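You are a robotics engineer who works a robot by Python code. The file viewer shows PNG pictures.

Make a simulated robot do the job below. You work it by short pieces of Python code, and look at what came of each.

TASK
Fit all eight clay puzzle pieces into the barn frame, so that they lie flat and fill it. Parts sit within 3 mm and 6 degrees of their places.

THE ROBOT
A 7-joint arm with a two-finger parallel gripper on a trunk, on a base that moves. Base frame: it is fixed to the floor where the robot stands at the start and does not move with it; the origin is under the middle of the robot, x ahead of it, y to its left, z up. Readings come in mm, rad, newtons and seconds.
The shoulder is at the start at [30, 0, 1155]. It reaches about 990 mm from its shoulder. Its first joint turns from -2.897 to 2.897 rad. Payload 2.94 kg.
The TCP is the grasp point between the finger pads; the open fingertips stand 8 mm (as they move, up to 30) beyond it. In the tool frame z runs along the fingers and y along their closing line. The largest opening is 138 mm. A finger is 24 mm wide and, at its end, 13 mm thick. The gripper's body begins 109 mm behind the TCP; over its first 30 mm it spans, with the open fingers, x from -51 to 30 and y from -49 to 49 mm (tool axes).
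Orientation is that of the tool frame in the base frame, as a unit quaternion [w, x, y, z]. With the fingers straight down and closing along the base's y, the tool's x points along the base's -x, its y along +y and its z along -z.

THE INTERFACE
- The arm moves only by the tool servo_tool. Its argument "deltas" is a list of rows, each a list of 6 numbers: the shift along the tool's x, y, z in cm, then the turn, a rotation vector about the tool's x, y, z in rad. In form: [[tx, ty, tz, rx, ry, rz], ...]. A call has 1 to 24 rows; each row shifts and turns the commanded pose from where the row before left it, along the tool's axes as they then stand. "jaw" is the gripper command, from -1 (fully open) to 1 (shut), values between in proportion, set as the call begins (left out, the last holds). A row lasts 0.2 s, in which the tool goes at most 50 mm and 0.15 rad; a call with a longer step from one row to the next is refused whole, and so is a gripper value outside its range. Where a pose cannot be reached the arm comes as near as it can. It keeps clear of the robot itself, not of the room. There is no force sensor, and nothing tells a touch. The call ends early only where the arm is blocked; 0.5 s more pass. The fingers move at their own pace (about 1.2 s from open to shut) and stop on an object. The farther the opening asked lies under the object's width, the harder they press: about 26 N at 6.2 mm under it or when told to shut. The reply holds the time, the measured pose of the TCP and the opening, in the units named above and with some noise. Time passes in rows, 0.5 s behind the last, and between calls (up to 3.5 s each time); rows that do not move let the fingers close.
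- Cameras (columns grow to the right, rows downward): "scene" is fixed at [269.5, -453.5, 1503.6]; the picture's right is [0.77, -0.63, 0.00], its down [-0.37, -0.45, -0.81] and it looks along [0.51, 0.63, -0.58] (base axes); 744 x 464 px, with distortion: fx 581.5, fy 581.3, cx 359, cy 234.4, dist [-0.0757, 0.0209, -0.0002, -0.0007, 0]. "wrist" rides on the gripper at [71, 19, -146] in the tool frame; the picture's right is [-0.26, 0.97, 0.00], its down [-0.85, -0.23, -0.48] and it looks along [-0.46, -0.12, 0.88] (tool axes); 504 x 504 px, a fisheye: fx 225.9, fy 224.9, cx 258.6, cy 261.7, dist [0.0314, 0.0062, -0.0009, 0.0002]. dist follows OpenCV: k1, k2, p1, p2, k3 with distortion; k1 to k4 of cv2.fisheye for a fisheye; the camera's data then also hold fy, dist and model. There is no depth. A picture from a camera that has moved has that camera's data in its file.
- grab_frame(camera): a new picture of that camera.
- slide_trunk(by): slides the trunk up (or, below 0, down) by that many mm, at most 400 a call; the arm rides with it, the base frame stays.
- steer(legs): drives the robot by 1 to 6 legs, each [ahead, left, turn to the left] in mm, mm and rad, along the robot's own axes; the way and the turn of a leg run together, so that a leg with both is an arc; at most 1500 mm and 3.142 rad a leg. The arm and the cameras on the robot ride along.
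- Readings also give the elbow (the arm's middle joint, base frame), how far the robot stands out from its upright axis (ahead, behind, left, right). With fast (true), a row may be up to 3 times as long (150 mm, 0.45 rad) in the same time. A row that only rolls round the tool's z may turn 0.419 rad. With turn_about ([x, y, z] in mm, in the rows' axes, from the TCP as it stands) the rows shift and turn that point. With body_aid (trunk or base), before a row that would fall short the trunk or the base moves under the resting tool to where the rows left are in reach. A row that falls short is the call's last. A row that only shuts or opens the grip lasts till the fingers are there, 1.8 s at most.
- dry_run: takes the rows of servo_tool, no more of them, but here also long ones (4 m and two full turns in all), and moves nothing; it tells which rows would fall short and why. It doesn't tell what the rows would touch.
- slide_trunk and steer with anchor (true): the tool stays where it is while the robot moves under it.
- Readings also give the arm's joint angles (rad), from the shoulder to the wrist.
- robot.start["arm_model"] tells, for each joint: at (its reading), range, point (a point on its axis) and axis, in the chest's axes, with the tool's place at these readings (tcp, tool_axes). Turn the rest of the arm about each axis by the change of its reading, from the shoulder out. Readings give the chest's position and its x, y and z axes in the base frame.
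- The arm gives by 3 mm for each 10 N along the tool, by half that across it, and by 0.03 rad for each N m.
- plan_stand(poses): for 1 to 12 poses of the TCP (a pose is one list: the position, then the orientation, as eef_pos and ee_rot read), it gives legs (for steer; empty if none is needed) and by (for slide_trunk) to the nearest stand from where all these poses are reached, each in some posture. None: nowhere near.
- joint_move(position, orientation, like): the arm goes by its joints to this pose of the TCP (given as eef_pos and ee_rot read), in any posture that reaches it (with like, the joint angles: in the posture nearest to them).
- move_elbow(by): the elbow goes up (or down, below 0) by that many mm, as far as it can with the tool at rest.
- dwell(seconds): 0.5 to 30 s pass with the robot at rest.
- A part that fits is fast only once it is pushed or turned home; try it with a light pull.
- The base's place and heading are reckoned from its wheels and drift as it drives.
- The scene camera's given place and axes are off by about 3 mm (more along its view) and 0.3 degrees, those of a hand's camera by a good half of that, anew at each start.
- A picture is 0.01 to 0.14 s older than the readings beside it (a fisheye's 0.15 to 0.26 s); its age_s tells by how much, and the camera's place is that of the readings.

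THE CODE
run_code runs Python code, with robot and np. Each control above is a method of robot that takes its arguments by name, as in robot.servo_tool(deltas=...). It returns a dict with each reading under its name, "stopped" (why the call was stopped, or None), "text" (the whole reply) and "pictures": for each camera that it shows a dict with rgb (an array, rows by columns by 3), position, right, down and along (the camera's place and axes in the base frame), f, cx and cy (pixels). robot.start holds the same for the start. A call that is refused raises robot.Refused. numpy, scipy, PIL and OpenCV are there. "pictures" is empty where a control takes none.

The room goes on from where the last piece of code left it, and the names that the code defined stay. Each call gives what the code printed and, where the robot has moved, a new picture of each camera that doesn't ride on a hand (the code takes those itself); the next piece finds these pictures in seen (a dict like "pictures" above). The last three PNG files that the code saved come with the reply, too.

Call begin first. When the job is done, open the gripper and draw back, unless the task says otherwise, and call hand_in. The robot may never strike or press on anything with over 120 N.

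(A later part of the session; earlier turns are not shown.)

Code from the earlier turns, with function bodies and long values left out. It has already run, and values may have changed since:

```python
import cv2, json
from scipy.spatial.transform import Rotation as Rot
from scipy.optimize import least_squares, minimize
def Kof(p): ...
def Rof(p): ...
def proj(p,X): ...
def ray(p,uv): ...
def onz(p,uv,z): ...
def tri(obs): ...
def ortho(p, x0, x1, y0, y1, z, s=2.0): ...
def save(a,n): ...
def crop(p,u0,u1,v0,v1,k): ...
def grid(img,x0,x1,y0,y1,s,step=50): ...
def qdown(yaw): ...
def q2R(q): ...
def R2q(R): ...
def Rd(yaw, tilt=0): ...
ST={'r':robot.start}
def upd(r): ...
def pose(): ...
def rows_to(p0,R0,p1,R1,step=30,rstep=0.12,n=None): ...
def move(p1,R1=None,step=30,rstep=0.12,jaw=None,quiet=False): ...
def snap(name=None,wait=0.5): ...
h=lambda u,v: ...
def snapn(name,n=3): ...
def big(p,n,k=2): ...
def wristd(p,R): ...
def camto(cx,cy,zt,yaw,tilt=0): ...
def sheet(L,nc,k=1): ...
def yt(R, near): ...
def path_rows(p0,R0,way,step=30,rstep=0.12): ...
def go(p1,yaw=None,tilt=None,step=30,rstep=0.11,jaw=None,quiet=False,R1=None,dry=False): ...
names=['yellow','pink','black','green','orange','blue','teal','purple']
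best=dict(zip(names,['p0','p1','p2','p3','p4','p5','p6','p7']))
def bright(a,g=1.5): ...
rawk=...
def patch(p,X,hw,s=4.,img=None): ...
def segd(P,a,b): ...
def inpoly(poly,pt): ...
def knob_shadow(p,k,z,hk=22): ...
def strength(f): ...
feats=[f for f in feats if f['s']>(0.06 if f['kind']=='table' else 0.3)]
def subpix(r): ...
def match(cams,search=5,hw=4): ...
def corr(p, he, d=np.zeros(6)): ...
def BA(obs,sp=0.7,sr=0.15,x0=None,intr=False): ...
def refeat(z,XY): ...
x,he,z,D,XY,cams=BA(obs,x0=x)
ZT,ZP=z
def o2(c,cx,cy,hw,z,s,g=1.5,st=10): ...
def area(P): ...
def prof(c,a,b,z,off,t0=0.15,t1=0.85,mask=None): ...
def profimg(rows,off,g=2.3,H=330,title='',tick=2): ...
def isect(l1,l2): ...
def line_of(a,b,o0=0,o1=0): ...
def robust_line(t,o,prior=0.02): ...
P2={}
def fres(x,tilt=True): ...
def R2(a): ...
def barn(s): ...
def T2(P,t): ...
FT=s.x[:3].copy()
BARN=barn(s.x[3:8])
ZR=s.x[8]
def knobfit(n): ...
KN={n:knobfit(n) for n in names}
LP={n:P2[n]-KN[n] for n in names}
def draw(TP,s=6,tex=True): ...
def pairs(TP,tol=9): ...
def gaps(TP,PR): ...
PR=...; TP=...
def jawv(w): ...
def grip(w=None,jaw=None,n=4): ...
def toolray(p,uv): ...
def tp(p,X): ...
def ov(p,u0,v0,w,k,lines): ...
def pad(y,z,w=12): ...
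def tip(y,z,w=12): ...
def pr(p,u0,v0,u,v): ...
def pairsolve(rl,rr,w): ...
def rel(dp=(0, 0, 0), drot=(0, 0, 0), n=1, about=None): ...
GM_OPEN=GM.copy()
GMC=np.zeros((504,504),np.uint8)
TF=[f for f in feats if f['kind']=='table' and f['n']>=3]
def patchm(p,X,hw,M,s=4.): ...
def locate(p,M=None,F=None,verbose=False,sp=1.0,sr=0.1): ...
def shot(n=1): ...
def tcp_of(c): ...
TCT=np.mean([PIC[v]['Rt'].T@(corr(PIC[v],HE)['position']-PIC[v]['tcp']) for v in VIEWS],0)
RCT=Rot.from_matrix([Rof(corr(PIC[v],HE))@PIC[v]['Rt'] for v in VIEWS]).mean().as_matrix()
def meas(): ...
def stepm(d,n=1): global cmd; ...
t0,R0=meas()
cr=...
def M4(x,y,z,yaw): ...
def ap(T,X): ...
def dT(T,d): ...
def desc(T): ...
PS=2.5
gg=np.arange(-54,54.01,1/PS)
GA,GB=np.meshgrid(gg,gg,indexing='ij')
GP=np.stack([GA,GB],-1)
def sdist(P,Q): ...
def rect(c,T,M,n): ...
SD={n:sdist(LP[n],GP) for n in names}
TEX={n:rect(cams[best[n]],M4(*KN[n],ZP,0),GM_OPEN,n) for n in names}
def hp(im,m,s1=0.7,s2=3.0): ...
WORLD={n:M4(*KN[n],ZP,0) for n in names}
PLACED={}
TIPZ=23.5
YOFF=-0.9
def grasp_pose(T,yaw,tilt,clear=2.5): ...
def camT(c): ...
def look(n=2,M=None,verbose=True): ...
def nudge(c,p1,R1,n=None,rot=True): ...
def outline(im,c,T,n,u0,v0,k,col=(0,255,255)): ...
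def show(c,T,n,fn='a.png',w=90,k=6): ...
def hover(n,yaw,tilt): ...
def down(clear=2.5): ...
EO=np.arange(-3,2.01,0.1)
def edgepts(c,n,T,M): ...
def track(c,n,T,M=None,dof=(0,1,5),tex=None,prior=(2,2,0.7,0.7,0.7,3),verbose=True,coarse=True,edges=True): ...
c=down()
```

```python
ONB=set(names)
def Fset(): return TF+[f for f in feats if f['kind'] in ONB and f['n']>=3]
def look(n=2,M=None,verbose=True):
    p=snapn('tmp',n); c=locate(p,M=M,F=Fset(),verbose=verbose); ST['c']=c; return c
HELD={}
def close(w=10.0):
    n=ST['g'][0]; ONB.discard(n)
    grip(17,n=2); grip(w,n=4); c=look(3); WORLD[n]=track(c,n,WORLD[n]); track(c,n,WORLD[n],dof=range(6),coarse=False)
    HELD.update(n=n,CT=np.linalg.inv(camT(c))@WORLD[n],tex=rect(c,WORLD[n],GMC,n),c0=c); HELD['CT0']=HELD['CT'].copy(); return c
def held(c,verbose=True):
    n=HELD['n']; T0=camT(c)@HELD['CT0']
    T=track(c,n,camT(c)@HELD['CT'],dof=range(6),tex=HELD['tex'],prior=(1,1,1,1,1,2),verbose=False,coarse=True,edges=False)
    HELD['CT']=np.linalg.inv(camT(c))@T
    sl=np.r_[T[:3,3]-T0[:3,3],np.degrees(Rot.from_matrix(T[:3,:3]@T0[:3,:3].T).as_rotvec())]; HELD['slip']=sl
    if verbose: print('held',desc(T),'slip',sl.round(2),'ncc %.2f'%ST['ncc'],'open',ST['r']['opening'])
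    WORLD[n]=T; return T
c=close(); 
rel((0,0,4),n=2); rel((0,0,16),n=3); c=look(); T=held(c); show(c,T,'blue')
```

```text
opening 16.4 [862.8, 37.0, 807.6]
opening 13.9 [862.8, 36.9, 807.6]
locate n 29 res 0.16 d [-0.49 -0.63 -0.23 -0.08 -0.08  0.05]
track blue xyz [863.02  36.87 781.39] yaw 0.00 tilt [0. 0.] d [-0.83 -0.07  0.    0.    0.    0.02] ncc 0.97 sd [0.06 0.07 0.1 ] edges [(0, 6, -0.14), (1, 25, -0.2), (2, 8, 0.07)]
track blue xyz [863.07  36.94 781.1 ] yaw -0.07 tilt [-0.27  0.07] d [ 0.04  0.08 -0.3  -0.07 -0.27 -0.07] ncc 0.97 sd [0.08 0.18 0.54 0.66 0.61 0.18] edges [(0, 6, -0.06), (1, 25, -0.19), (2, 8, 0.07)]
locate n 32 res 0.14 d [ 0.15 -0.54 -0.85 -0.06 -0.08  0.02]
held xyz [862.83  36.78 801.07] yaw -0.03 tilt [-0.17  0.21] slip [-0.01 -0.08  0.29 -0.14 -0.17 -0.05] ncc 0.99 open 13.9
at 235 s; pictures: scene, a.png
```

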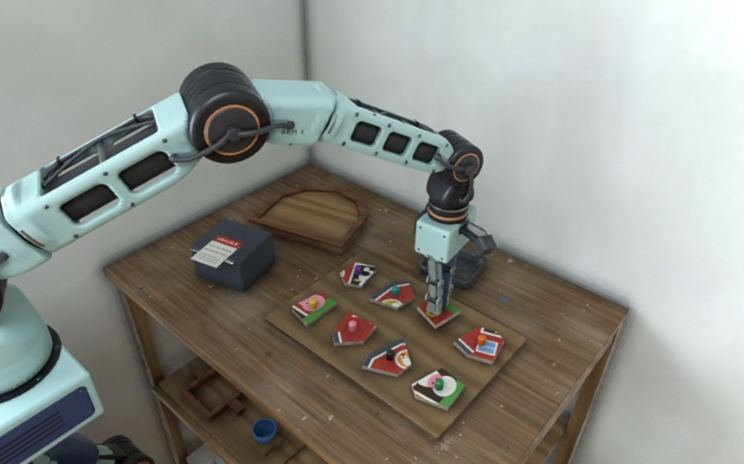

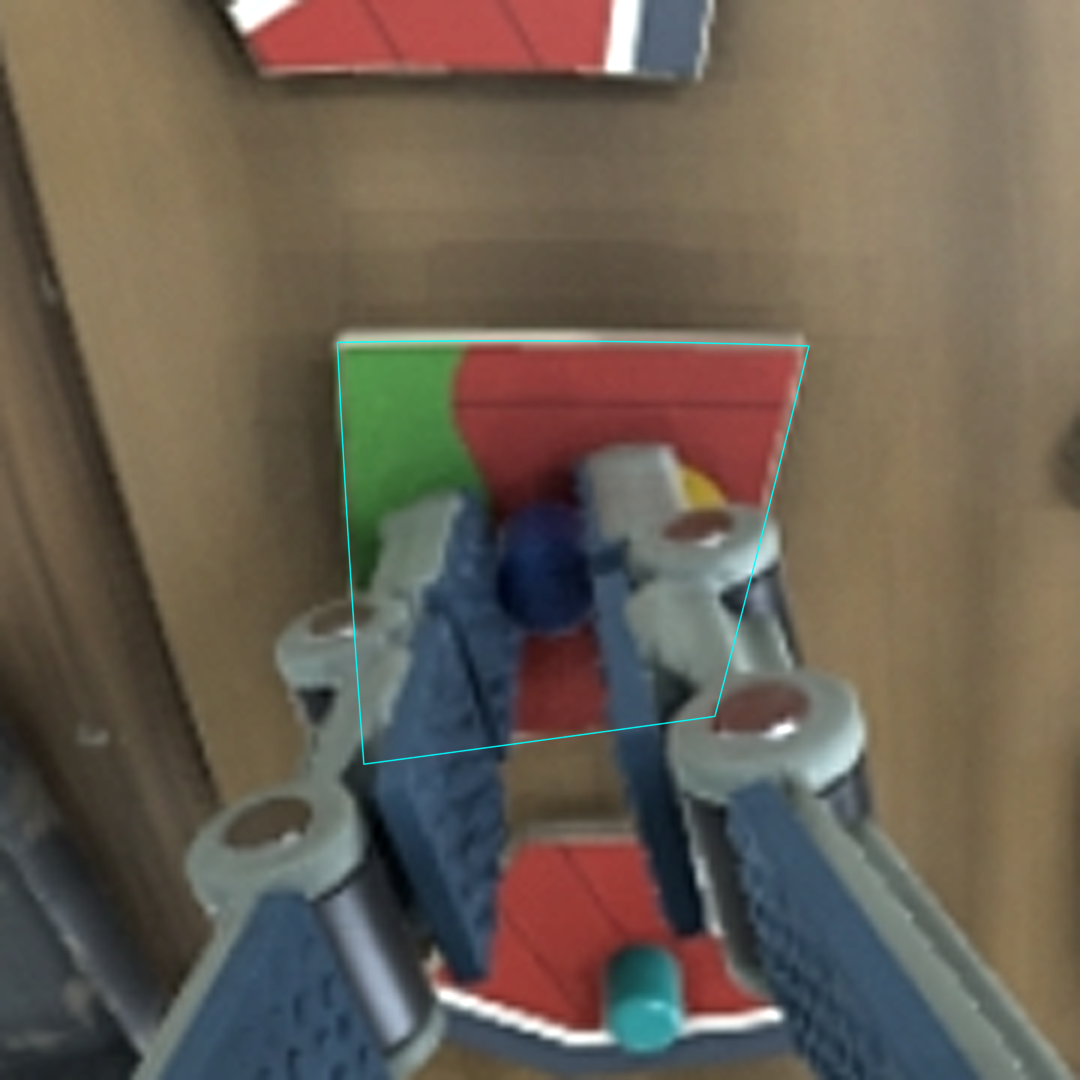

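```python
u,v=proj(c,T[:3,3]).astype(int)
GMH=np.zeros((504,504),np.uint8); cv2.circle(GMH,(259,262),253,255,-1)
cv2.fillPoly(GMH,[(np.array([(0,1500),(0,1300),(250,1110),(460,1090),(1010,1020),(1310,970),(1500,1220),(1500,1500)])/3).astype(np.int32)],0)
pl=np.array([(370,510),(460,475),(495,490),(565,455),(585,430),(690,430),(700,490),(775,495),(795,560),(815,660),(880,695),(895,830),(1090,1080),(1250,1320),(-10,1320),(115,1080),(185,920),(170,840),(260,775),(285,700),(260,640),(295,590),(355,585)])/6+[u-90,v-90]
cv2.fillPoly(GMH,[np.round((pl-.5)*16).astype(np.int32)],0,shift=4); GMH[:4]=0;GMH[:,:4]=0;GMH[:,-4:]=0
HELD['tex']=rect(HELD['c0'],camT(HELD['c0'])@HELD['CT0'],GMH,'blue')
def close(w=10.0):
    n=ST['g'][0]; ONB.discard(n)
    grip(17,n=2); grip(w,n=4); c=look(3); WORLD[n]=track(c,n,WORLD[n],M=GMH); track(c,n,WORLD[n],M=GMH,dof=range(6),coarse=False)
    HELD.update(n=n,CT=np.linalg.inv(camT(c))@WORLD[n],tex=rect(c,WORLD[n],GMH,n),c0=c); HELD['CT0']=HELD['CT'].copy(); return c
def held(c,verbose=True):
    n=HELD['n']; T0=camT(c)@HELD['CT0']
    T=track(c,n,camT(c)@HELD['CT'],M=GMH,dof=range(6),tex=HELD['tex'],prior=(1,1,1,1,1,2),verbose=False,coarse=False,edges=False)
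    HELD['CT']=np.linalg.inv(camT(c))@T
    sl=np.r_[T[:3,3]-T0[:3,3],np.degrees(Rot.from_matrix(T[:3,:3]@T0[:3,:3].T).as_rotvec())]; HELD['slip']=sl
    if verbose: print('held',desc(T),'slip',sl.round(2),'ncc %.2f'%ST['ncc'],'open',ST['r']['opening'])
    WORLD[n]=T; return T
ZF=786.3  # top of a piece that lies in the frame (estimate)
def to_barn(T): return np.r_[R2(-FT[2])@(T[:2,3]-FT[:2]),(np.degrees(np.arctan2(T[1,0],T[0,0]))-FT[2])]
def from_barn(t,z): return M4(*T2(t[:2],FT),z,t[2]+FT[2])
def wrapd(a): return (a+180)%360-180
def target(n,bonus=0.9,verbose=True):
    free=[m for m in names if m not in PLACED]; PRr=[q for q in PR if q[0] in free or q[2] in free]; fr=np.array([q[2]=='frame' for q in PRr])
    def tp_(x): d=dict(PLACED); d.update(zip(free,x.reshape(-1,3))); return d
    s=least_squares(lambda x:np.exp(-(gaps(tp_(x),PRr)+bonus*fr[:,None]-1)/0.6).ravel(),np.ravel([TP[m] for m in free]))
    d=tp_(s.x)
    if verbose: print('target',n,d[n].round(2),'vs nominal',(d[n]-TP[n]).round(2)); gapsof(n,d[n])
    return d[n]
def gapsof(n,t):
    d=dict(TP); d.update(PLACED); d[n]=t; Q=[q for q in PR if n in (q[0],q[2]) and all(m in PLACED or m in('frame',n) for m in (q[0],q[2]))]
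    g=gaps(d,Q); print('  gaps',[(q[2] if q[0]==n else q[0],*map(float,x.round(2))) for q,x in zip(Q,g)]); return g
def tcp_for(Tp):
    C=Tp@np.linalg.inv(HELD['CT']); Rt=C[:3,:3]@RCT; return C[:3,3]-Rt@TCT,Rt
def carry(tb,yawhint,h=22):
    p=pose()[0]; go([p[0],p[1],890],step=20,quiet=True)
    pt,Rt=tcp_for(from_barn(tb,ZF+h)); print('tcp',pt.round(1),yt(Rt,yawhint),'wrist',wristd(pt,Rt).round(),wristd([pt[0],pt[1],890],Rt).round())
    assert wristd([pt[0],pt[1],890],Rt)<703
    go([pt[0],pt[1],890],yawhint,R1=Rt,step=25,rstep=0.1); go(pt,yawhint,R1=Rt,step=15)
    c=look(M=GMH); held(c); return c
def align(tb,h,its=2,tol=0.35,n=None):
    for i in range(its):
        pt,Rt=tcp_for(from_barn(tb,ZF+h)); nudge(ST['c'],pt,Rt,n=n); c=look(M=GMH,verbose=False); T=held(c)
        e=to_barn(T)-tb; e[2]=wrapd(e[2]); print('  err',e.round(2),'h %.2f'%(T[2,3]-ZF),'nf',c['nf'],'res %.2f'%c['res']); gapsof(HELD['n'],to_barn(T))
        if np.abs(e).max()<tol and abs(T[2,3]-ZF-h)<0.8: break
    return c
def barnview(c,z,fn=None,s=5,lines=True,extra=None):
    W=int(250*s);H=int(230*s)
    U,Lf=np.meshgrid(205-(np.arange(H)+.5)/s,125-(np.arange(W)+.5)/s,indexing='ij')
    uv=proj(c,np.concatenate([T2(np.stack([U,Lf],-1),FT),np.full((H,W,1),z)],-1)).astype(np.float32)
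    im=bright(cv2.remap(c['rgb'],uv[...,0],uv[...,1],cv2.INTER_CUBIC),1.7)
    px=lambda P:(np.c_[(125-P[:,1])*s-.5,(205-P[:,0])*s-.5]*16).astype(np.int32)
    if lines:
        cv2.polylines(im,[px(BARN)],True,(255,255,0),1,cv2.LINE_AA,shift=4)
        for n,t in list(PLACED.items())+(extra or []): cv2.polylines(im,[px(T2(LP[n],t))],True,(0,255,255),1,cv2.LINE_AA,shift=4)
    if fn: save(im,fn)
    return im
tb=target('blue'); c=carry(tb,-50); c=align(tb+[1.2,-1.2,0],11); barnview(c,ZR,'a.png',extra=[('blue',tb)])
```

```text
target blue [  27.76   70.98 -178.6 ] vs nominal [-0.58  0.55 -0.01]
  gaps [('frame', 0.54, 0.52), ('frame', 0.5, 0.41)]
tcp [819.9 492.7 834.3] (np.float64(-49.61210812922979), np.float64(0.20740600144684776)) wrist 646.0 650.0
at [817.6 491.7 888.5] err [-2.3 -1.  -1.5] [ 0.17 -0.11  0.22] open 13.9 q [-0.476, 0.967, -0.419, 1.061, 0.367, 1.18, 1.105] elb [492.5, 400.5, 1264.0]
at [820.9 493.5 833.7] err [ 1.   0.8 -0.6] [ 0.12 -0.22 -0.44] open 13.9 q [-0.466, 1.045, -0.398, 1.066, 0.382, 1.094, 1.105] elb [506.1, 406.1, 1234.4]
locate n 13 res 0.09 d [-0.44  0.89 -0.13  0.1   0.    0.04]
held xyz [820.54 492.29 807.27] yaw -154.05 tilt [0.32 0.3 ] slip [-0.03  0.15 -0.08  0.01  0.38  0.09] ncc 0.95 open 13.9
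nudge [ 0.44 -0.56 -9.96] [ 0.3  -0.32  0.2 ]
held xyz [820.97 492.48 797.23] yaw -153.51 tilt [ 0.25 -0.15] slip [-0.01  0.1  -0.28  0.04  0.65  0.14] ncc 0.96 open 13.9
  err [0.11 0.63 0.34] h 10.93 nf 12 res 0.10
  gaps [('frame', 0.91, 1.26), ('frame', 1.63, 1.93)]
nudge [ 0.05 -0.55  0.07] [-0.15 -0.25 -0.34]
held xyz [820.97 491.67 797.73] yaw -154.16 tilt [0.   0.02] slip [-0.08  0.16 -0.26  0.19  0.78 -0.02] ncc 0.96 open 13.9
  err [-0.23 -0.11 -0.31] h 11.43 nf 13 res 0.10
  gaps [('frame', 2.04, 1.68), ('frame', 1.63, 1.19)]
at 249 s; pictures: scene, a.png
```

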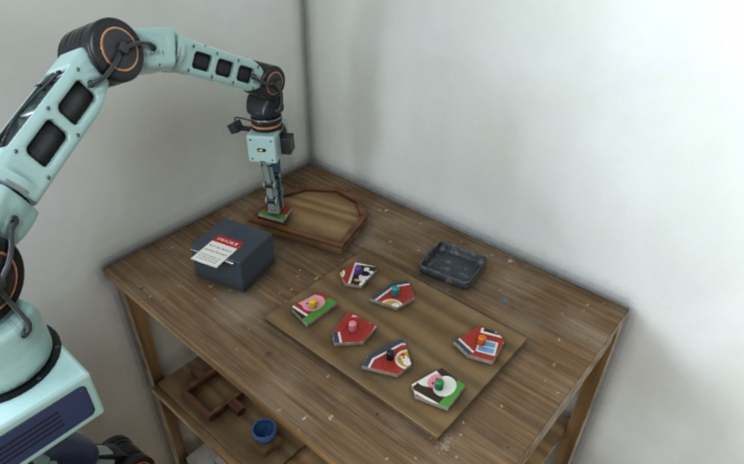

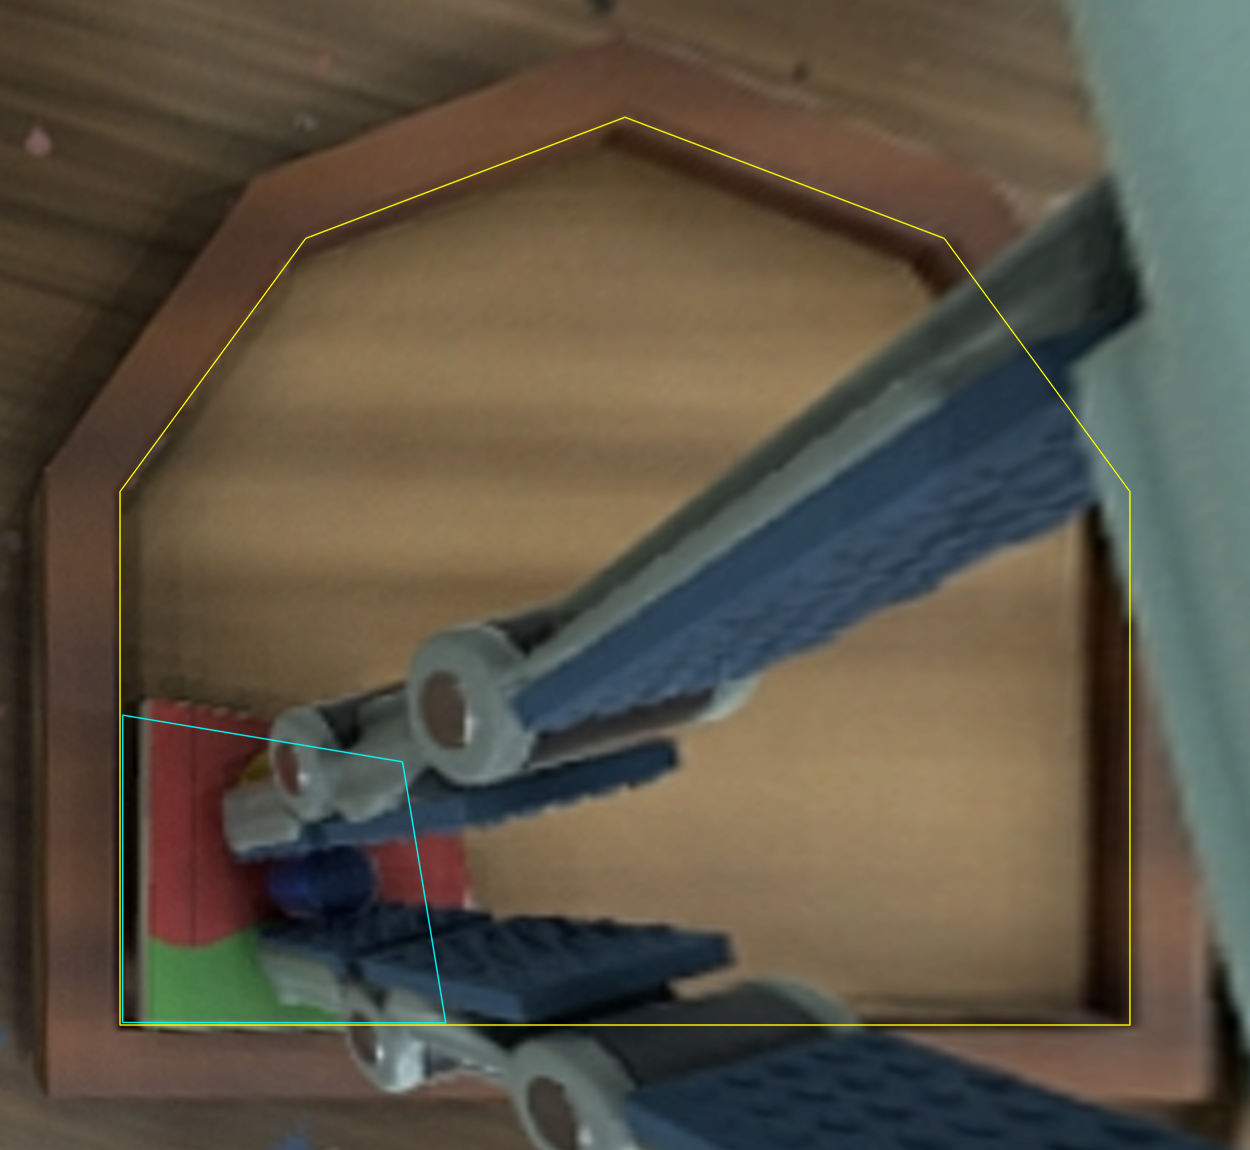

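```python
def held(c,verbose=True):
    n=HELD['n']; T0=camT(c)@HELD['CT0']
    T=track(c,n,T0,M=GMH,dof=range(6),tex=HELD['tex'],prior=(.6,.6,.25,.3,.3,1),verbose=False,coarse=False,edges=False)
    HELD['CT']=np.linalg.inv(camT(c))@T
    sl=np.r_[T[:3,3]-T0[:3,3],np.degrees(Rot.from_matrix(T[:3,:3]@T0[:3,:3].T).as_rotvec())]; HELD['slip']=sl
    if verbose: print('held',desc(T),'slip',sl.round(2),'ncc %.2f'%ST['ncc'],'open',ST['r']['opening'])
    WORLD[n]=T; return T
def status(tb):
    c=look(M=GMH,verbose=False); T=held(c); e=to_barn(T)-tb; e[2]=wrapd(e[2]); print('  err',e.round(2),'h %.2f'%(T[2,3]-ZF),'tcp z %.2f'%tcp_of(c)[0][2],'nf',c['nf']); gapsof(HELD['n'],to_barn(T)); return c
def dz(d,tb):
    rel((0,0,d),n=max(1,int(np.ceil(abs(d)/2)))); return status(tb)
c=dz(-5,tb); c=dz(-4,tb)
c=align(tb+[.2,-.2,0],2.2)
barnview(c,WORLD['blue'][2,3],'a.png',extra=[('blue',to_barn(WORLD['blue']))])
```

```text
held xyz [821.22 491.58 792.87] yaw -154.08 tilt [-0.79  0.22] slip [-0.06  0.15 -0.02  0.01  0.01  0.08] ncc 0.95 open 13.9
  err [ 1.17 -1.49 -0.23] h 6.57 tcp z 819.19 nf 12
  gaps [('frame', 2.17, 1.9), ('frame', 1.79, 1.44)]
held xyz [821.25 491.55 788.86] yaw -154.16 tilt [-0.76  0.21] slip [-0.07  0.16 -0.01 -0.01  0.02 -0.01] ncc 0.96 open 13.9
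  err [ 1.18 -1.54 -0.31] h 2.56 tcp z 815.18 nf 12
  gaps [('frame', 2.26, 1.91), ('frame', 1.84, 1.4)]
nudge [-1.1   0.71 -0.37] [0.21 0.76 0.31]
held xyz [819.85 492.51 788.76] yaw -153.56 tilt [-0.29 -0.4 ] slip [-0.02  0.18 -0.02  0.01  0.    0.13] ncc 0.96 open 13.9
  err [0.12 0.13 0.29] h 2.46 nf 12 res 0.12
  gaps [('frame', 0.44, 0.73), ('frame', 0.66, 0.9)]
at 254 s; pictures: scene, a.png
```

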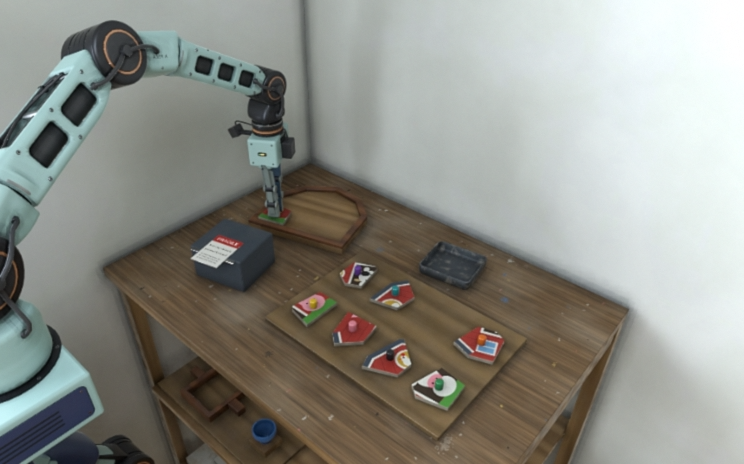

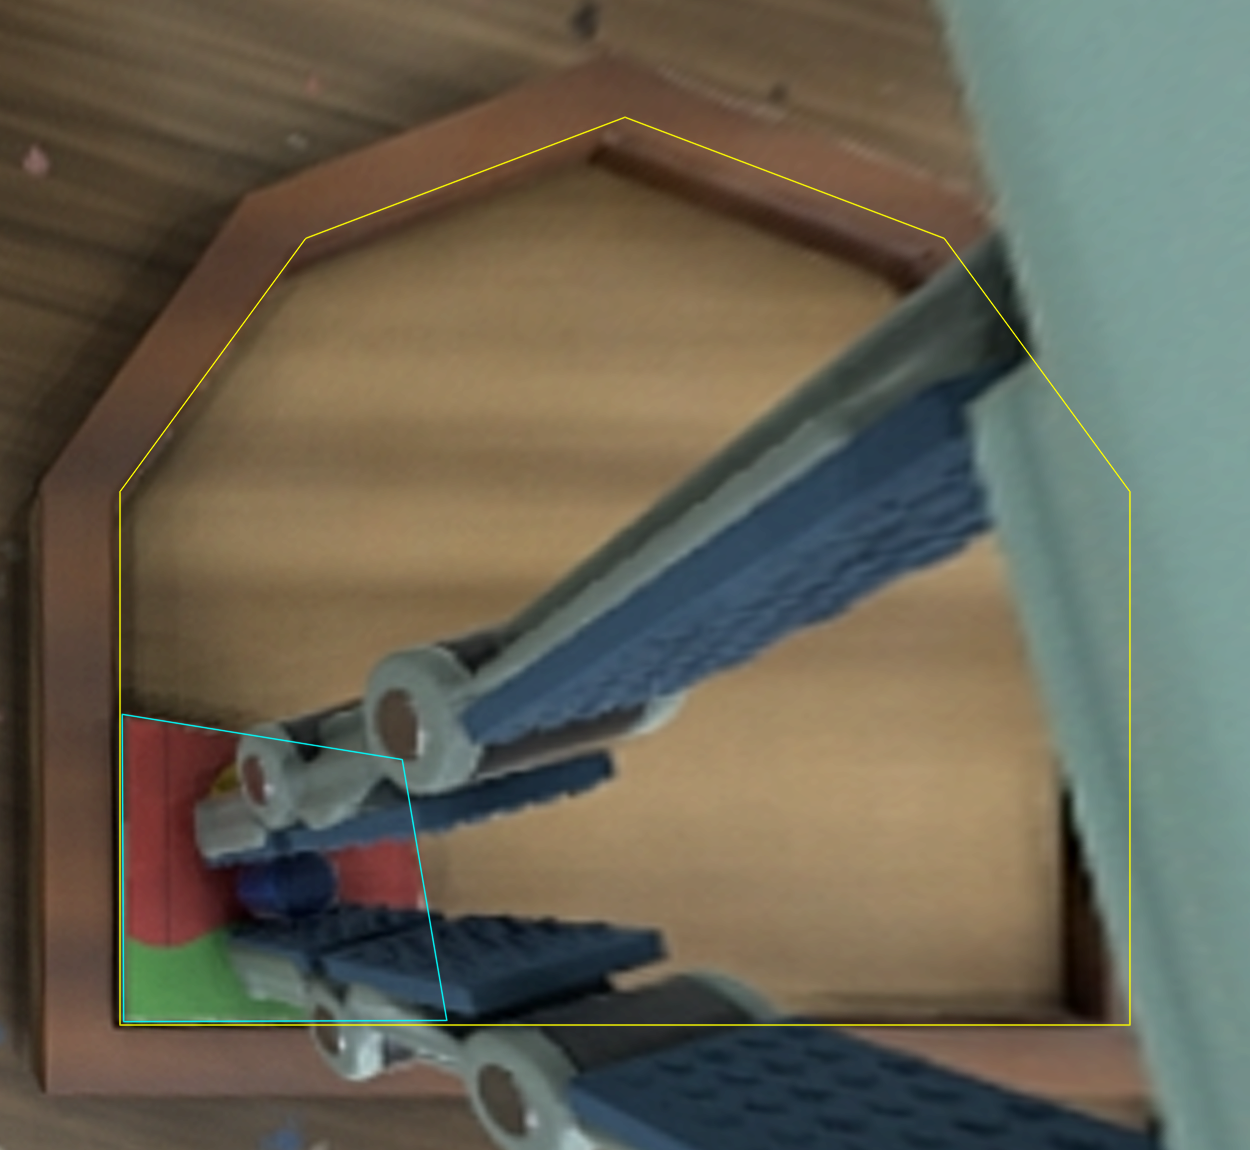

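```python
def setdown(tb,hmin=-1.6,mx=6):
    h=WORLD[HELD['n']][2,3]-ZF; z0=h; k=0
    for i in range(mx):
        c=dz(-1,tb); k+=1; h=WORLD[HELD['n']][2,3]-ZF
        lag=h-(z0-k); print('  lag %.2f'%lag)
        if lag>0.6 or h<hmin: break
    return c
c=setdown(tb)
```

```text
held xyz [819.76 492.52 787.52] yaw -153.58 tilt [-0.16 -0.35] slip [-0.03  0.13 -0.01 -0.01  0.02  0.08] ncc 0.96 open 13.9
  err [ 0.23 -0.03  0.27] h 1.22 tcp z 813.84 nf 12
  gaps [('frame', 0.41, 0.68), ('frame', 0.59, 0.81)]
  lag -0.24
held xyz [819.8  492.54 787.1 ] yaw -153.54 tilt [-0.14 -0.28] slip [-0.02  0.15 -0.02 -0.01  0.01  0.12] ncc 0.96 open 13.9
  err [ 0.28 -0.03  0.31] h 0.80 tcp z 813.42 nf 12
  gaps [('frame', 0.39, 0.69), ('frame', 0.62, 0.88)]
  lag 0.34
held xyz [819.83 492.56 787.06] yaw -153.44 tilt [-0.14 -0.3 ] slip [-0.01  0.16 -0.01 -0.01  0.02  0.22] ncc 0.96 open 13.9
  err [ 0.31 -0.02  0.42] h 0.76 tcp z 813.38 nf 12
  gaps [('frame', 0.32, 0.74), ('frame', 0.59, 0.97)]
  lag 1.30
at 258 s; pictures: scene
```

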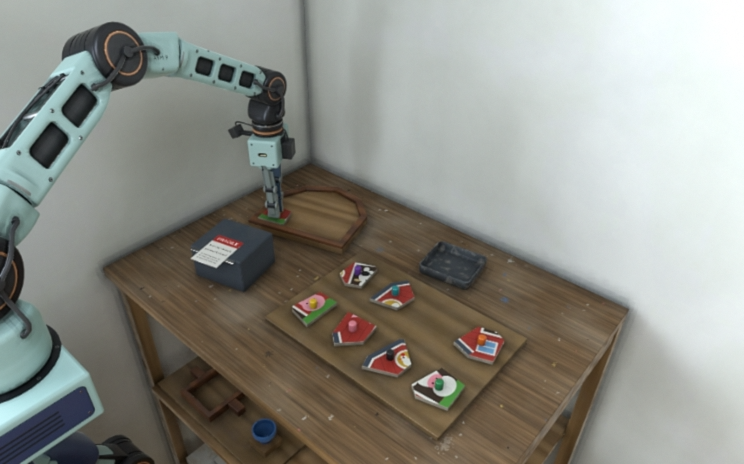

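```python
ZF=787.0
def release(back=1.0,up=30):
    n=HELD['n']
    if back: rel((0,0,back))
    grip(17,n=3); grip(26,n=2); rel((0,0,8),n=2); rel((0,0,up-8),n=3)
    c=look(3); T=from_barn(to_barn(WORLD[n]),ZF); T=track(c,n,T); track(c,n,T,dof=range(6),coarse=False,prior=(2,2,2,2,2,3))
    t=to_barn(T); t[2]=TP[n][2]+wrapd(t[2]-TP[n][2]); PLACED[n]=t; WORLD[n]=T; print('placed',n,'vs nominal',(t-TP[n]).round(2)); gapsof(n,t); return c
c=release(up=45); barnview(c,ZF,'a.png')
```

```text
opening 16.8 [819.5, 492.1, 813.9]
opening 25.6 [819.5, 492.1, 814.6]
locate n 15 res 0.12 d [ 0.57  0.2  -0.15  0.02  0.11  0.1 ]
track blue xyz [819.83 492.5  787.  ] yaw -153.67 tilt [0. 0.] d [ 0.   -0.06  0.    0.    0.   -0.23] ncc 0.96 sd [0.05 0.04 0.1 ] edges [(0, 9, -0.24), (1, 25, -0.61), (2, 16, 0.29)]
track blue xyz [819.71 492.64 787.08] yaw -153.92 tilt [ 2.2  -1.69] d [-0.12  0.14  0.08  1.67  2.21 -0.3 ] ncc 0.96 sd [0.09 0.15 0.55 0.84 0.88 0.16] edges [(0, 9, -0.26), (1, 25, -0.52), (2, 16, 0.21)]
placed blue vs nominal [-0.3   0.47  0.18]
  gaps [('frame', 0.51, 0.68), ('frame', 0.69, 0.81)]
at 264 s; pictures: scene, a.png
```

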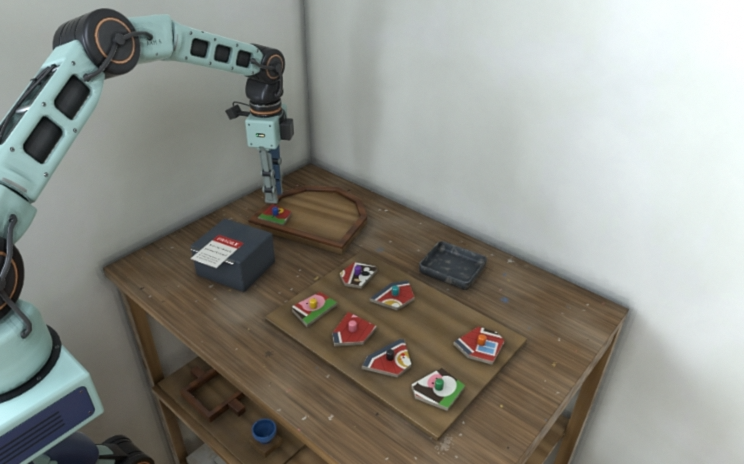

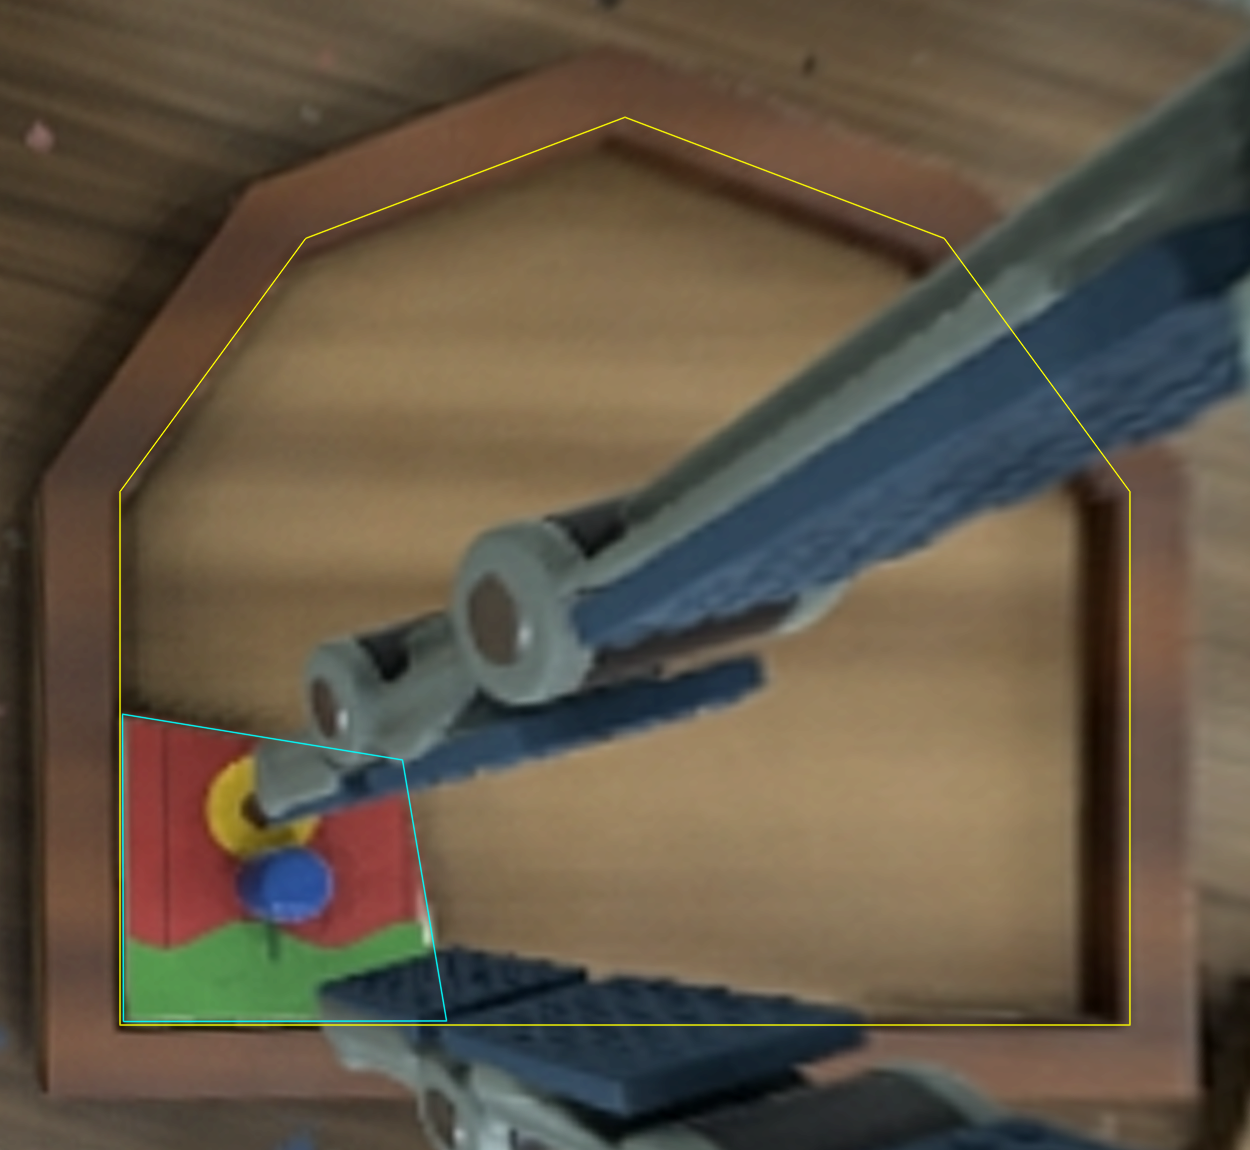

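```python
c=hover('yellow',80,0); c=down(); show(c,WORLD['yellow'],'yellow')
```

```text
wrist 476.0 481.0
at [707.8 200.3 885. ] err [0.2 1.1 0. ] [ 0.03  0.32 -0.3 ] open 27.3 q [0.257, 0.513, 0.059, 1.847, -0.042, 0.789, -1.412] elb [438.6, 207.3, 1381.3]
at [705.7 199.3 832.8] err [-1.9  0.1 -0.6] [ 0.06 -0.25  0.34] open 27.3 q [0.239, 0.606, 0.03, 1.878, -0.026, 0.653, -1.44] elb [466.1, 203.8, 1360.4]
locate n 32 res 0.19 d [ 1.02 -0.17 -0.51  0.08  0.   -0.06]
track yellow xyz [708.42 198.96 781.39] yaw -0.03 tilt [0. 0.] d [-0.11 -0.11  0.    0.    0.   -0.03] ncc 0.99 sd [0.02 0.02 0.05] edges [(1, 5, -0.26), (2, 36, -0.27), (3, 3, -0.22)]
nudge [  0.51   0.08 -20.1 ] [ 0.02  0.23 -0.41]
locate n 29 res 0.19 d [ 0.27 -0.81  0.42  0.21 -0.08 -0.01]
track yellow xyz [708.5  199.04 781.39] yaw -0.10 tilt [0. 0.] d [ 0.08  0.08  0.    0.    0.   -0.07] ncc 0.97 sd [0.04 0.05 0.07] edges [(1, 5, -0.23), (2, 33, -0.24)]
nudge [ 0.26  0.49 -5.52] [0.08 0.24 0.09]
locate n 29 res 0.18 d [ 0.34 -0.56 -0.45  0.17 -0.07 -0.09]
track yellow xyz [708.69 199.14 781.39] yaw -0.15 tilt [0. 0.] d [ 0.19  0.1   0.    0.    0.   -0.04] ncc 0.95 sd [0.06 0.05 0.07] edges [(1, 5, -0.17), (2, 32, -0.22)]
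off in tool axes [ 0.13 -0.41 -0.82] rot [-0.32  0.25  0.14]
at 276 s; pictures: scene, a.png
```

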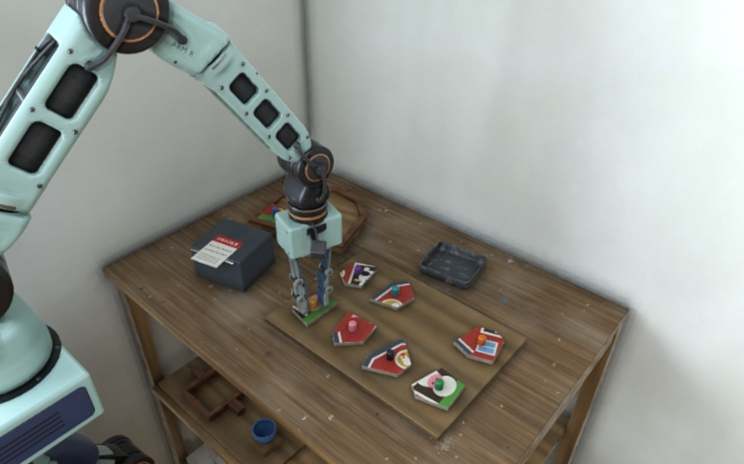

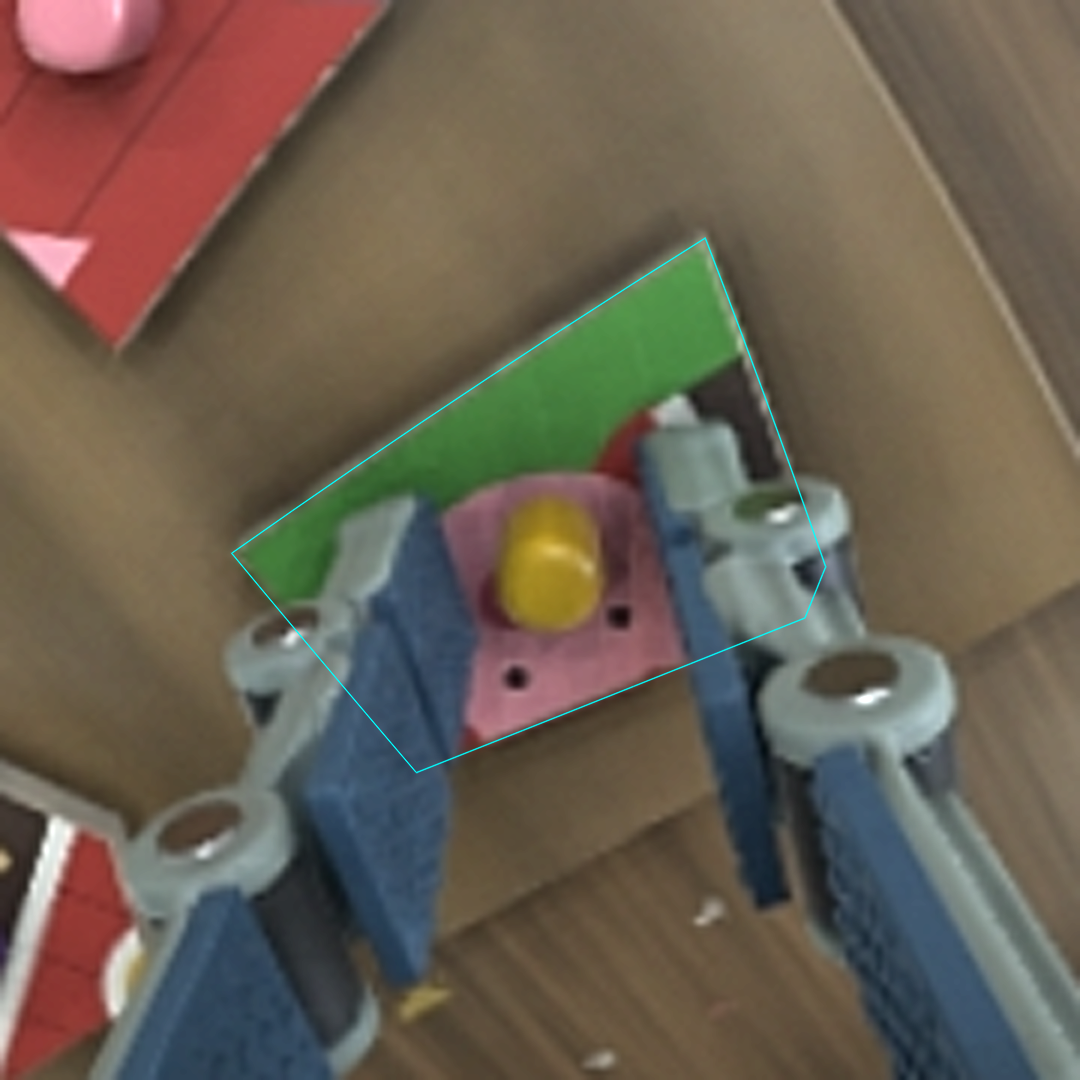

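```python
def lift():
    t,R=tcp_of(ST['c']); print('knob in tool',(R.T@(WORLD[HELD['n']][:3,3]+[0,0,10]-t)).round(2))
    rel((0,0,4),n=2); rel((0,0,16),n=3); c=look(M=GMH); T=held(c)
    assert 12.5<ST['r']['opening']<15.5 and np.abs(HELD['slip']).max()<1.5 and ST['ncc']>0.8
    return c
c=close(); c=lift()
tb=target('yellow'); c=carry(tb,6); c=align(tb+[1.2,1.2,0],10); barnview(c,ZR,'a.png',extra=[('yellow',tb)])
```

```text
opening 16.8 [707.9, 200.3, 807.6]
opening 14.0 [707.9, 200.4, 807.5]
locate n 33 res 0.21 d [-1.27 -0.13  0.05  0.02 -0.02  0.06]
track yellow xyz [707.43 199.26 781.39] yaw 0.08 tilt [0. 0.] d [-1.27  0.13  0.    0.    0.    0.22] ncc 0.98 sd [0.03 0.05 0.06] edges [(1, 5, -0.26), (2, 36, -0.35), (3, 3, -0.19)]
track yellow xyz [707.44 199.41 780.88] yaw 0.07 tilt [-0.09  0.08] d [ 0.02  0.15 -0.51 -0.08 -0.09 -0.01] ncc 0.98 sd [0.04 0.15 0.47 0.64 0.53 0.12] edges [(1, 5, -0.23), (2, 36, -0.31), (3, 3, -0.08)]
knob in tool [ 0.04  0.11 15.98]
locate n 36 res 0.19 d [-1.03 -0.08  0.48  0.12 -0.04 -0.05]
held xyz [707.36 199.31 801.37] yaw 0.10 tilt [ 0.03 -0.02] slip [-0.01 -0.02  0.04 -0.01  0.04  0.  ] ncc 1.00 open 14.0
target yellow [ 24.77 -62.99 -98.6 ] vs nominal [-0.68 -0.58  0.02]
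  gaps [('frame', 0.35, 0.38), ('frame', 0.48, 0.49)]
tcp [873.  369.4 834.9] (np.float64(5.930732412706249), np.float64(-0.2644608444116883)) wrist 658.0 662.0
at [872.3 370.9 891. ] err [-0.7  1.5  1. ] [ 0.12 -0.39 -0.32] open 14.0 q [-0.161, 0.983, -0.211, 0.965, 0.194, 1.206, 0.026] elb [533.7, 320.4, 1255.6]
at [874.4 368.2 835.9] err [ 1.4 -1.2  1. ] [ 0.22 -0.15  0.49] open 14.0 q [-0.15, 1.056, -0.195, 0.99, 0.197, 1.112, 0.009] elb [550.0, 318.3, 1234.4]
locate n 38 res 0.13 d [-0.1   0.2  -0.31  0.13 -0.1   0.01]
held xyz [873.88 368.71 809.12] yaw -73.34 tilt [-0.21 -0.17] slip [-0.03  0.02  0.01  0.07  0.02  0.04] ncc 0.99 open 14.0
nudge [ -0.31   2.49 -12.12] [-0.16  0.21 -0.51]
held xyz [873.22 371.04 797.37] yaw -73.85 tilt [0.19 0.18] slip [-0.05  0.02 -0.01  0.12  0.04  0.02] ncc 0.99 open 14.0
  err [-0.27  0.03  0.01] h 10.37 nf 35 res 0.11
  gaps [('frame', 1.27, 1.31), ('frame', 1.71, 1.73)]
at 292 s; pictures: scene, a.png
```

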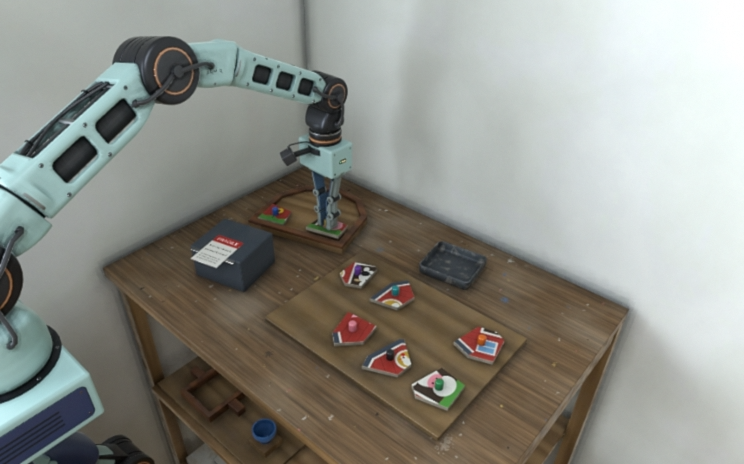

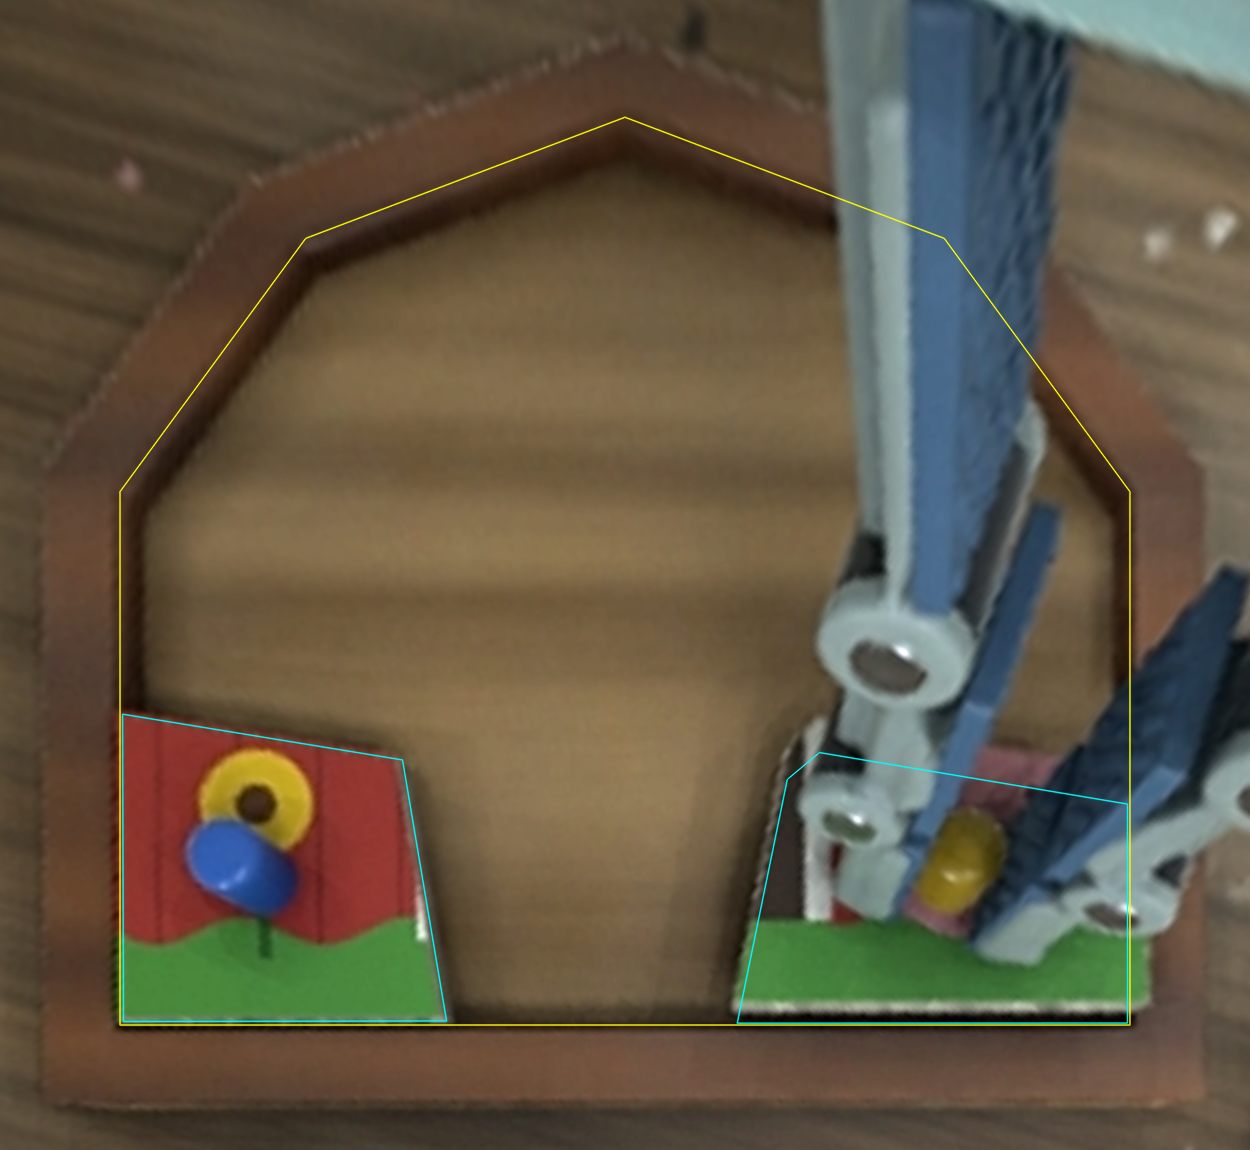

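```python
YOFF=0.1
Tb=track(c,'blue',WORLD['blue'],M=GMH); track(c,'blue',WORLD['blue'],M=GMH,dof=range(6),prior=(2,2,2,2,2,3))
c=dz(-5,tb); c=dz(-3,tb); c=align(tb+[.15,.15,0],2.0,its=3)
```

```text
track blue xyz [819.83 492.76 787.  ] yaw -153.69 tilt [0. 0.] d [-0.    0.26  0.    0.    0.   -0.02] ncc 0.97 sd [0.03 0.03 0.05] edges [(0, 25, -0.31), (1, 25, -0.23), (2, 29, 0.26), (3, 19, -0.14)]
track blue xyz [819.81 492.66 787.16] yaw -153.65 tilt [ 0.03 -0.33] d [-0.02  0.16  0.16  0.33  0.03  0.02] ncc 0.97 sd [0.04 0.15 0.26 0.19 0.2  0.07] edges [(0, 25, -0.33), (1, 25, -0.33), (2, 29, 0.23), (3, 19, -0.21)]
held xyz [873.48 371.04 792.09] yaw -73.82 tilt [0.16 0.22] slip [-0.02  0.03 -0.05  0.08  0.02  0.05] ncc 0.99 open 14.0
  err [1.17 1.12 0.04] h 5.09 tcp z 818.11 nf 33
  gaps [('frame', 1.49, 1.58), ('frame', 1.59, 1.63)]
held xyz [873.4  370.97 789.36] yaw -73.89 tilt [0.19 0.19] slip [-0.06  0.02 -0.01  0.09  0.04 -0.02] ncc 0.99 open 14.0
  err [ 1.07  1.09 -0.04] h 2.36 tcp z 815.34 nf 36
  gaps [('frame', 1.44, 1.42), ('frame', 1.59, 1.57)]
nudge [-0.52 -1.33 -0.36] [ 0.19 -0.19  0.04]
held xyz [872.67 370.08 789.07] yaw -73.72 tilt [0.13 0.2 ] slip [-0.01  0.04 -0.04  0.09  0.04  0.08] ncc 0.99 open 14.0
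  err [-0.13  0.44  0.13] h 2.07 nf 34 res 0.14
  gaps [('frame', 0.28, 0.5), ('frame', 1.02, 1.13)]
nudge [ 0.24 -0.44 -0.07] [ 0.2  -0.13 -0.13]
held xyz [872.97 370.08 788.72] yaw -74.21 tilt [-0.08 -0.27] slip [-0.02  0.04 -0.05  0.08  0.04  0.07] ncc 0.99 open 14.0
  err [ 0.15  0.31 -0.35] h 1.72 nf 31 res 0.10
  gaps [('frame', 0.9, 0.45), ('frame', 1.1, 0.84)]
nudge [ 0.03 -0.23  0.28] [-0.27  0.08  0.35]
held xyz [873.3  369.84 789.48] yaw -73.69 tilt [ 0.27 -0.09] slip [-0.03  0.05 -0.05  0.11  0.05  0.09] ncc 0.99 open 14.0
  err [ 0.34 -0.04  0.17] h 2.48 nf 34 res 0.14
  gaps [('frame', 0.73, 0.99), ('frame', 0.52, 0.66)]
at 301 s; pictures: scene
```

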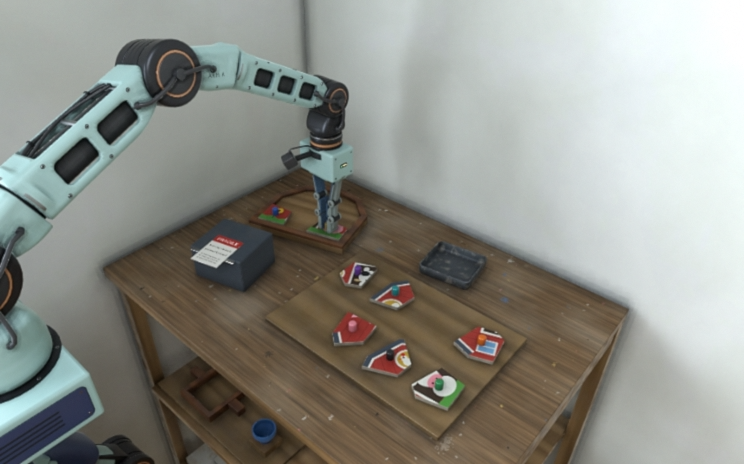

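```python
c=setdown(tb)
assert abs(WORLD['yellow'][2,3]-ZF)<0.9
c=release(up=45); barnview(c,ZF,'b.png')
c=hover('green',85,0); c=down(); show(c,WORLD['green'],'green')
```

```text
held xyz [872.86 369.59 788.86] yaw -73.70 tilt [ 0.19 -0.01] slip [-0.02  0.06 -0.05  0.09  0.04  0.09] ncc 0.99 open 14.0
  err [-0.    0.07  0.16] h 1.86 tcp z 814.89 nf 35
  gaps [('frame', 0.24, 0.48), ('frame', 0.49, 0.61)]
  lag 0.38
held xyz [872.88 369.63 787.72] yaw -73.74 tilt [0.25 0.08] slip [-0.04  0.03 -0.04  0.08  0.03  0.04] ncc 0.99 open 14.0
  err [0.03 0.1  0.11] h 0.72 tcp z 813.73 nf 33
  gaps [('frame', 0.3, 0.49), ('frame', 0.53, 0.63)]
  lag 0.24
held xyz [872.84 369.62 787.49] yaw -73.74 tilt [0.22 0.06] slip [-0.04  0.02 -0.06  0.09  0.04  0.05] ncc 0.99 open 14.0
  err [-0.02  0.1   0.11] h 0.49 tcp z 813.53 nf 31
  gaps [('frame', 0.26, 0.44), ('frame', 0.54, 0.63)]
  lag 1.01
opening 17.2 [873.9, 369.2, 813.6]
opening 25.9 [873.9, 369.4, 814.2]
locate n 37 res 0.10 d [-0.67  0.02 -0.85  0.13 -0.06  0.06]
track yellow xyz [873.05 369.61 787.  ] yaw -73.72 tilt [0. 0.] d [ 0.21 -0.    0.    0.    0.    0.03] ncc 0.99 sd [0.02 0.02 0.05] edges [(1, 5, -0.25), (2, 36, -0.09), (3, 3, 0.0)]
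track yellow xyz [872.91 369.64 787.45] yaw -73.48 tilt [ 0.54 -1.32] d [-0.14  0.03  0.45  1.32  0.54  0.24] ncc 0.99 sd [0.1  0.03 0.39 0.65 0.97 0.12] edges [(1, 5, -0.26), (2, 36, -0.13), (3, 3, 0.12)]
placed yellow vs nominal [-0.5  -0.57  0.15]
  gaps [('frame', 0.43, 0.65), ('frame', 0.44, 0.55)]
wrist 600.0 604.0
at [748.6 -77.5 885.4] err [-0.4  0.3  0.4] [0.26 0.39 0.06] open 28.1 q [0.717, 0.813, 0.047, 1.3, -0.038, 1.037, -1.995] elb [474.2, 77.1, 1309.4]
at [751.7 -78.3 834.4] err [ 2.7 -0.5  1. ] [-0.42 -0.23  0.06] open 28.1 q [0.716, 0.88, 0.045, 1.337, -0.047, 0.92, -1.986] elb [486.5, 69.7, 1286.1]
locate n 33 res 0.22 d [-0.34  0.41  0.77  0.13 -0.06 -0.03]
track green xyz [748.89 -77.88 781.39] yaw -0.02 tilt [0. 0.] d [-0.01 -0.07  0.    0.    0.   -0.02] ncc 0.99 sd [0.01 0.02 0.06] edges [(1, 17, -0.12), (2, 24, -0.2), (3, 5, -0.25)]
nudge [ -1.61   0.8  -21.31] [ 0.43  0.27 -0.13]
locate n 30 res 0.23 d [-0.07  0.91 -0.09  0.17  0.05 -0.01]
track green xyz [748.93 -77.86 781.39] yaw 0.01 tilt [0. 0.] d [0.03 0.02 0.   0.   0.   0.03] ncc 0.99 sd [0.02 0.02 0.08] edges [(1, 6, -0.15), (2, 24, -0.17), (3, 4, -0.23)]
nudge [-0.1  -0.54 -5.08] [ 0.13 -0.14 -0.12]
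locate n 30 res 0.24 d [-0.21 -0.85 -1.61  0.11  0.   -0.01]
track green xyz [748.93 -77.86 781.39] yaw 0.03 tilt [0. 0.] d [0.   0.   0.   0.   0.   0.02] ncc 0.99 sd [0.03 0.02 0.09] edges [(1, 5, -0.2), (2, 24, -0.17), (3, 4, -0.26)]
off in tool axes [ 0.32  0.3  -0.92] rot [-0.01  0.02  0.22]
at 322 s; pictures: scene, b.png, a.png
```

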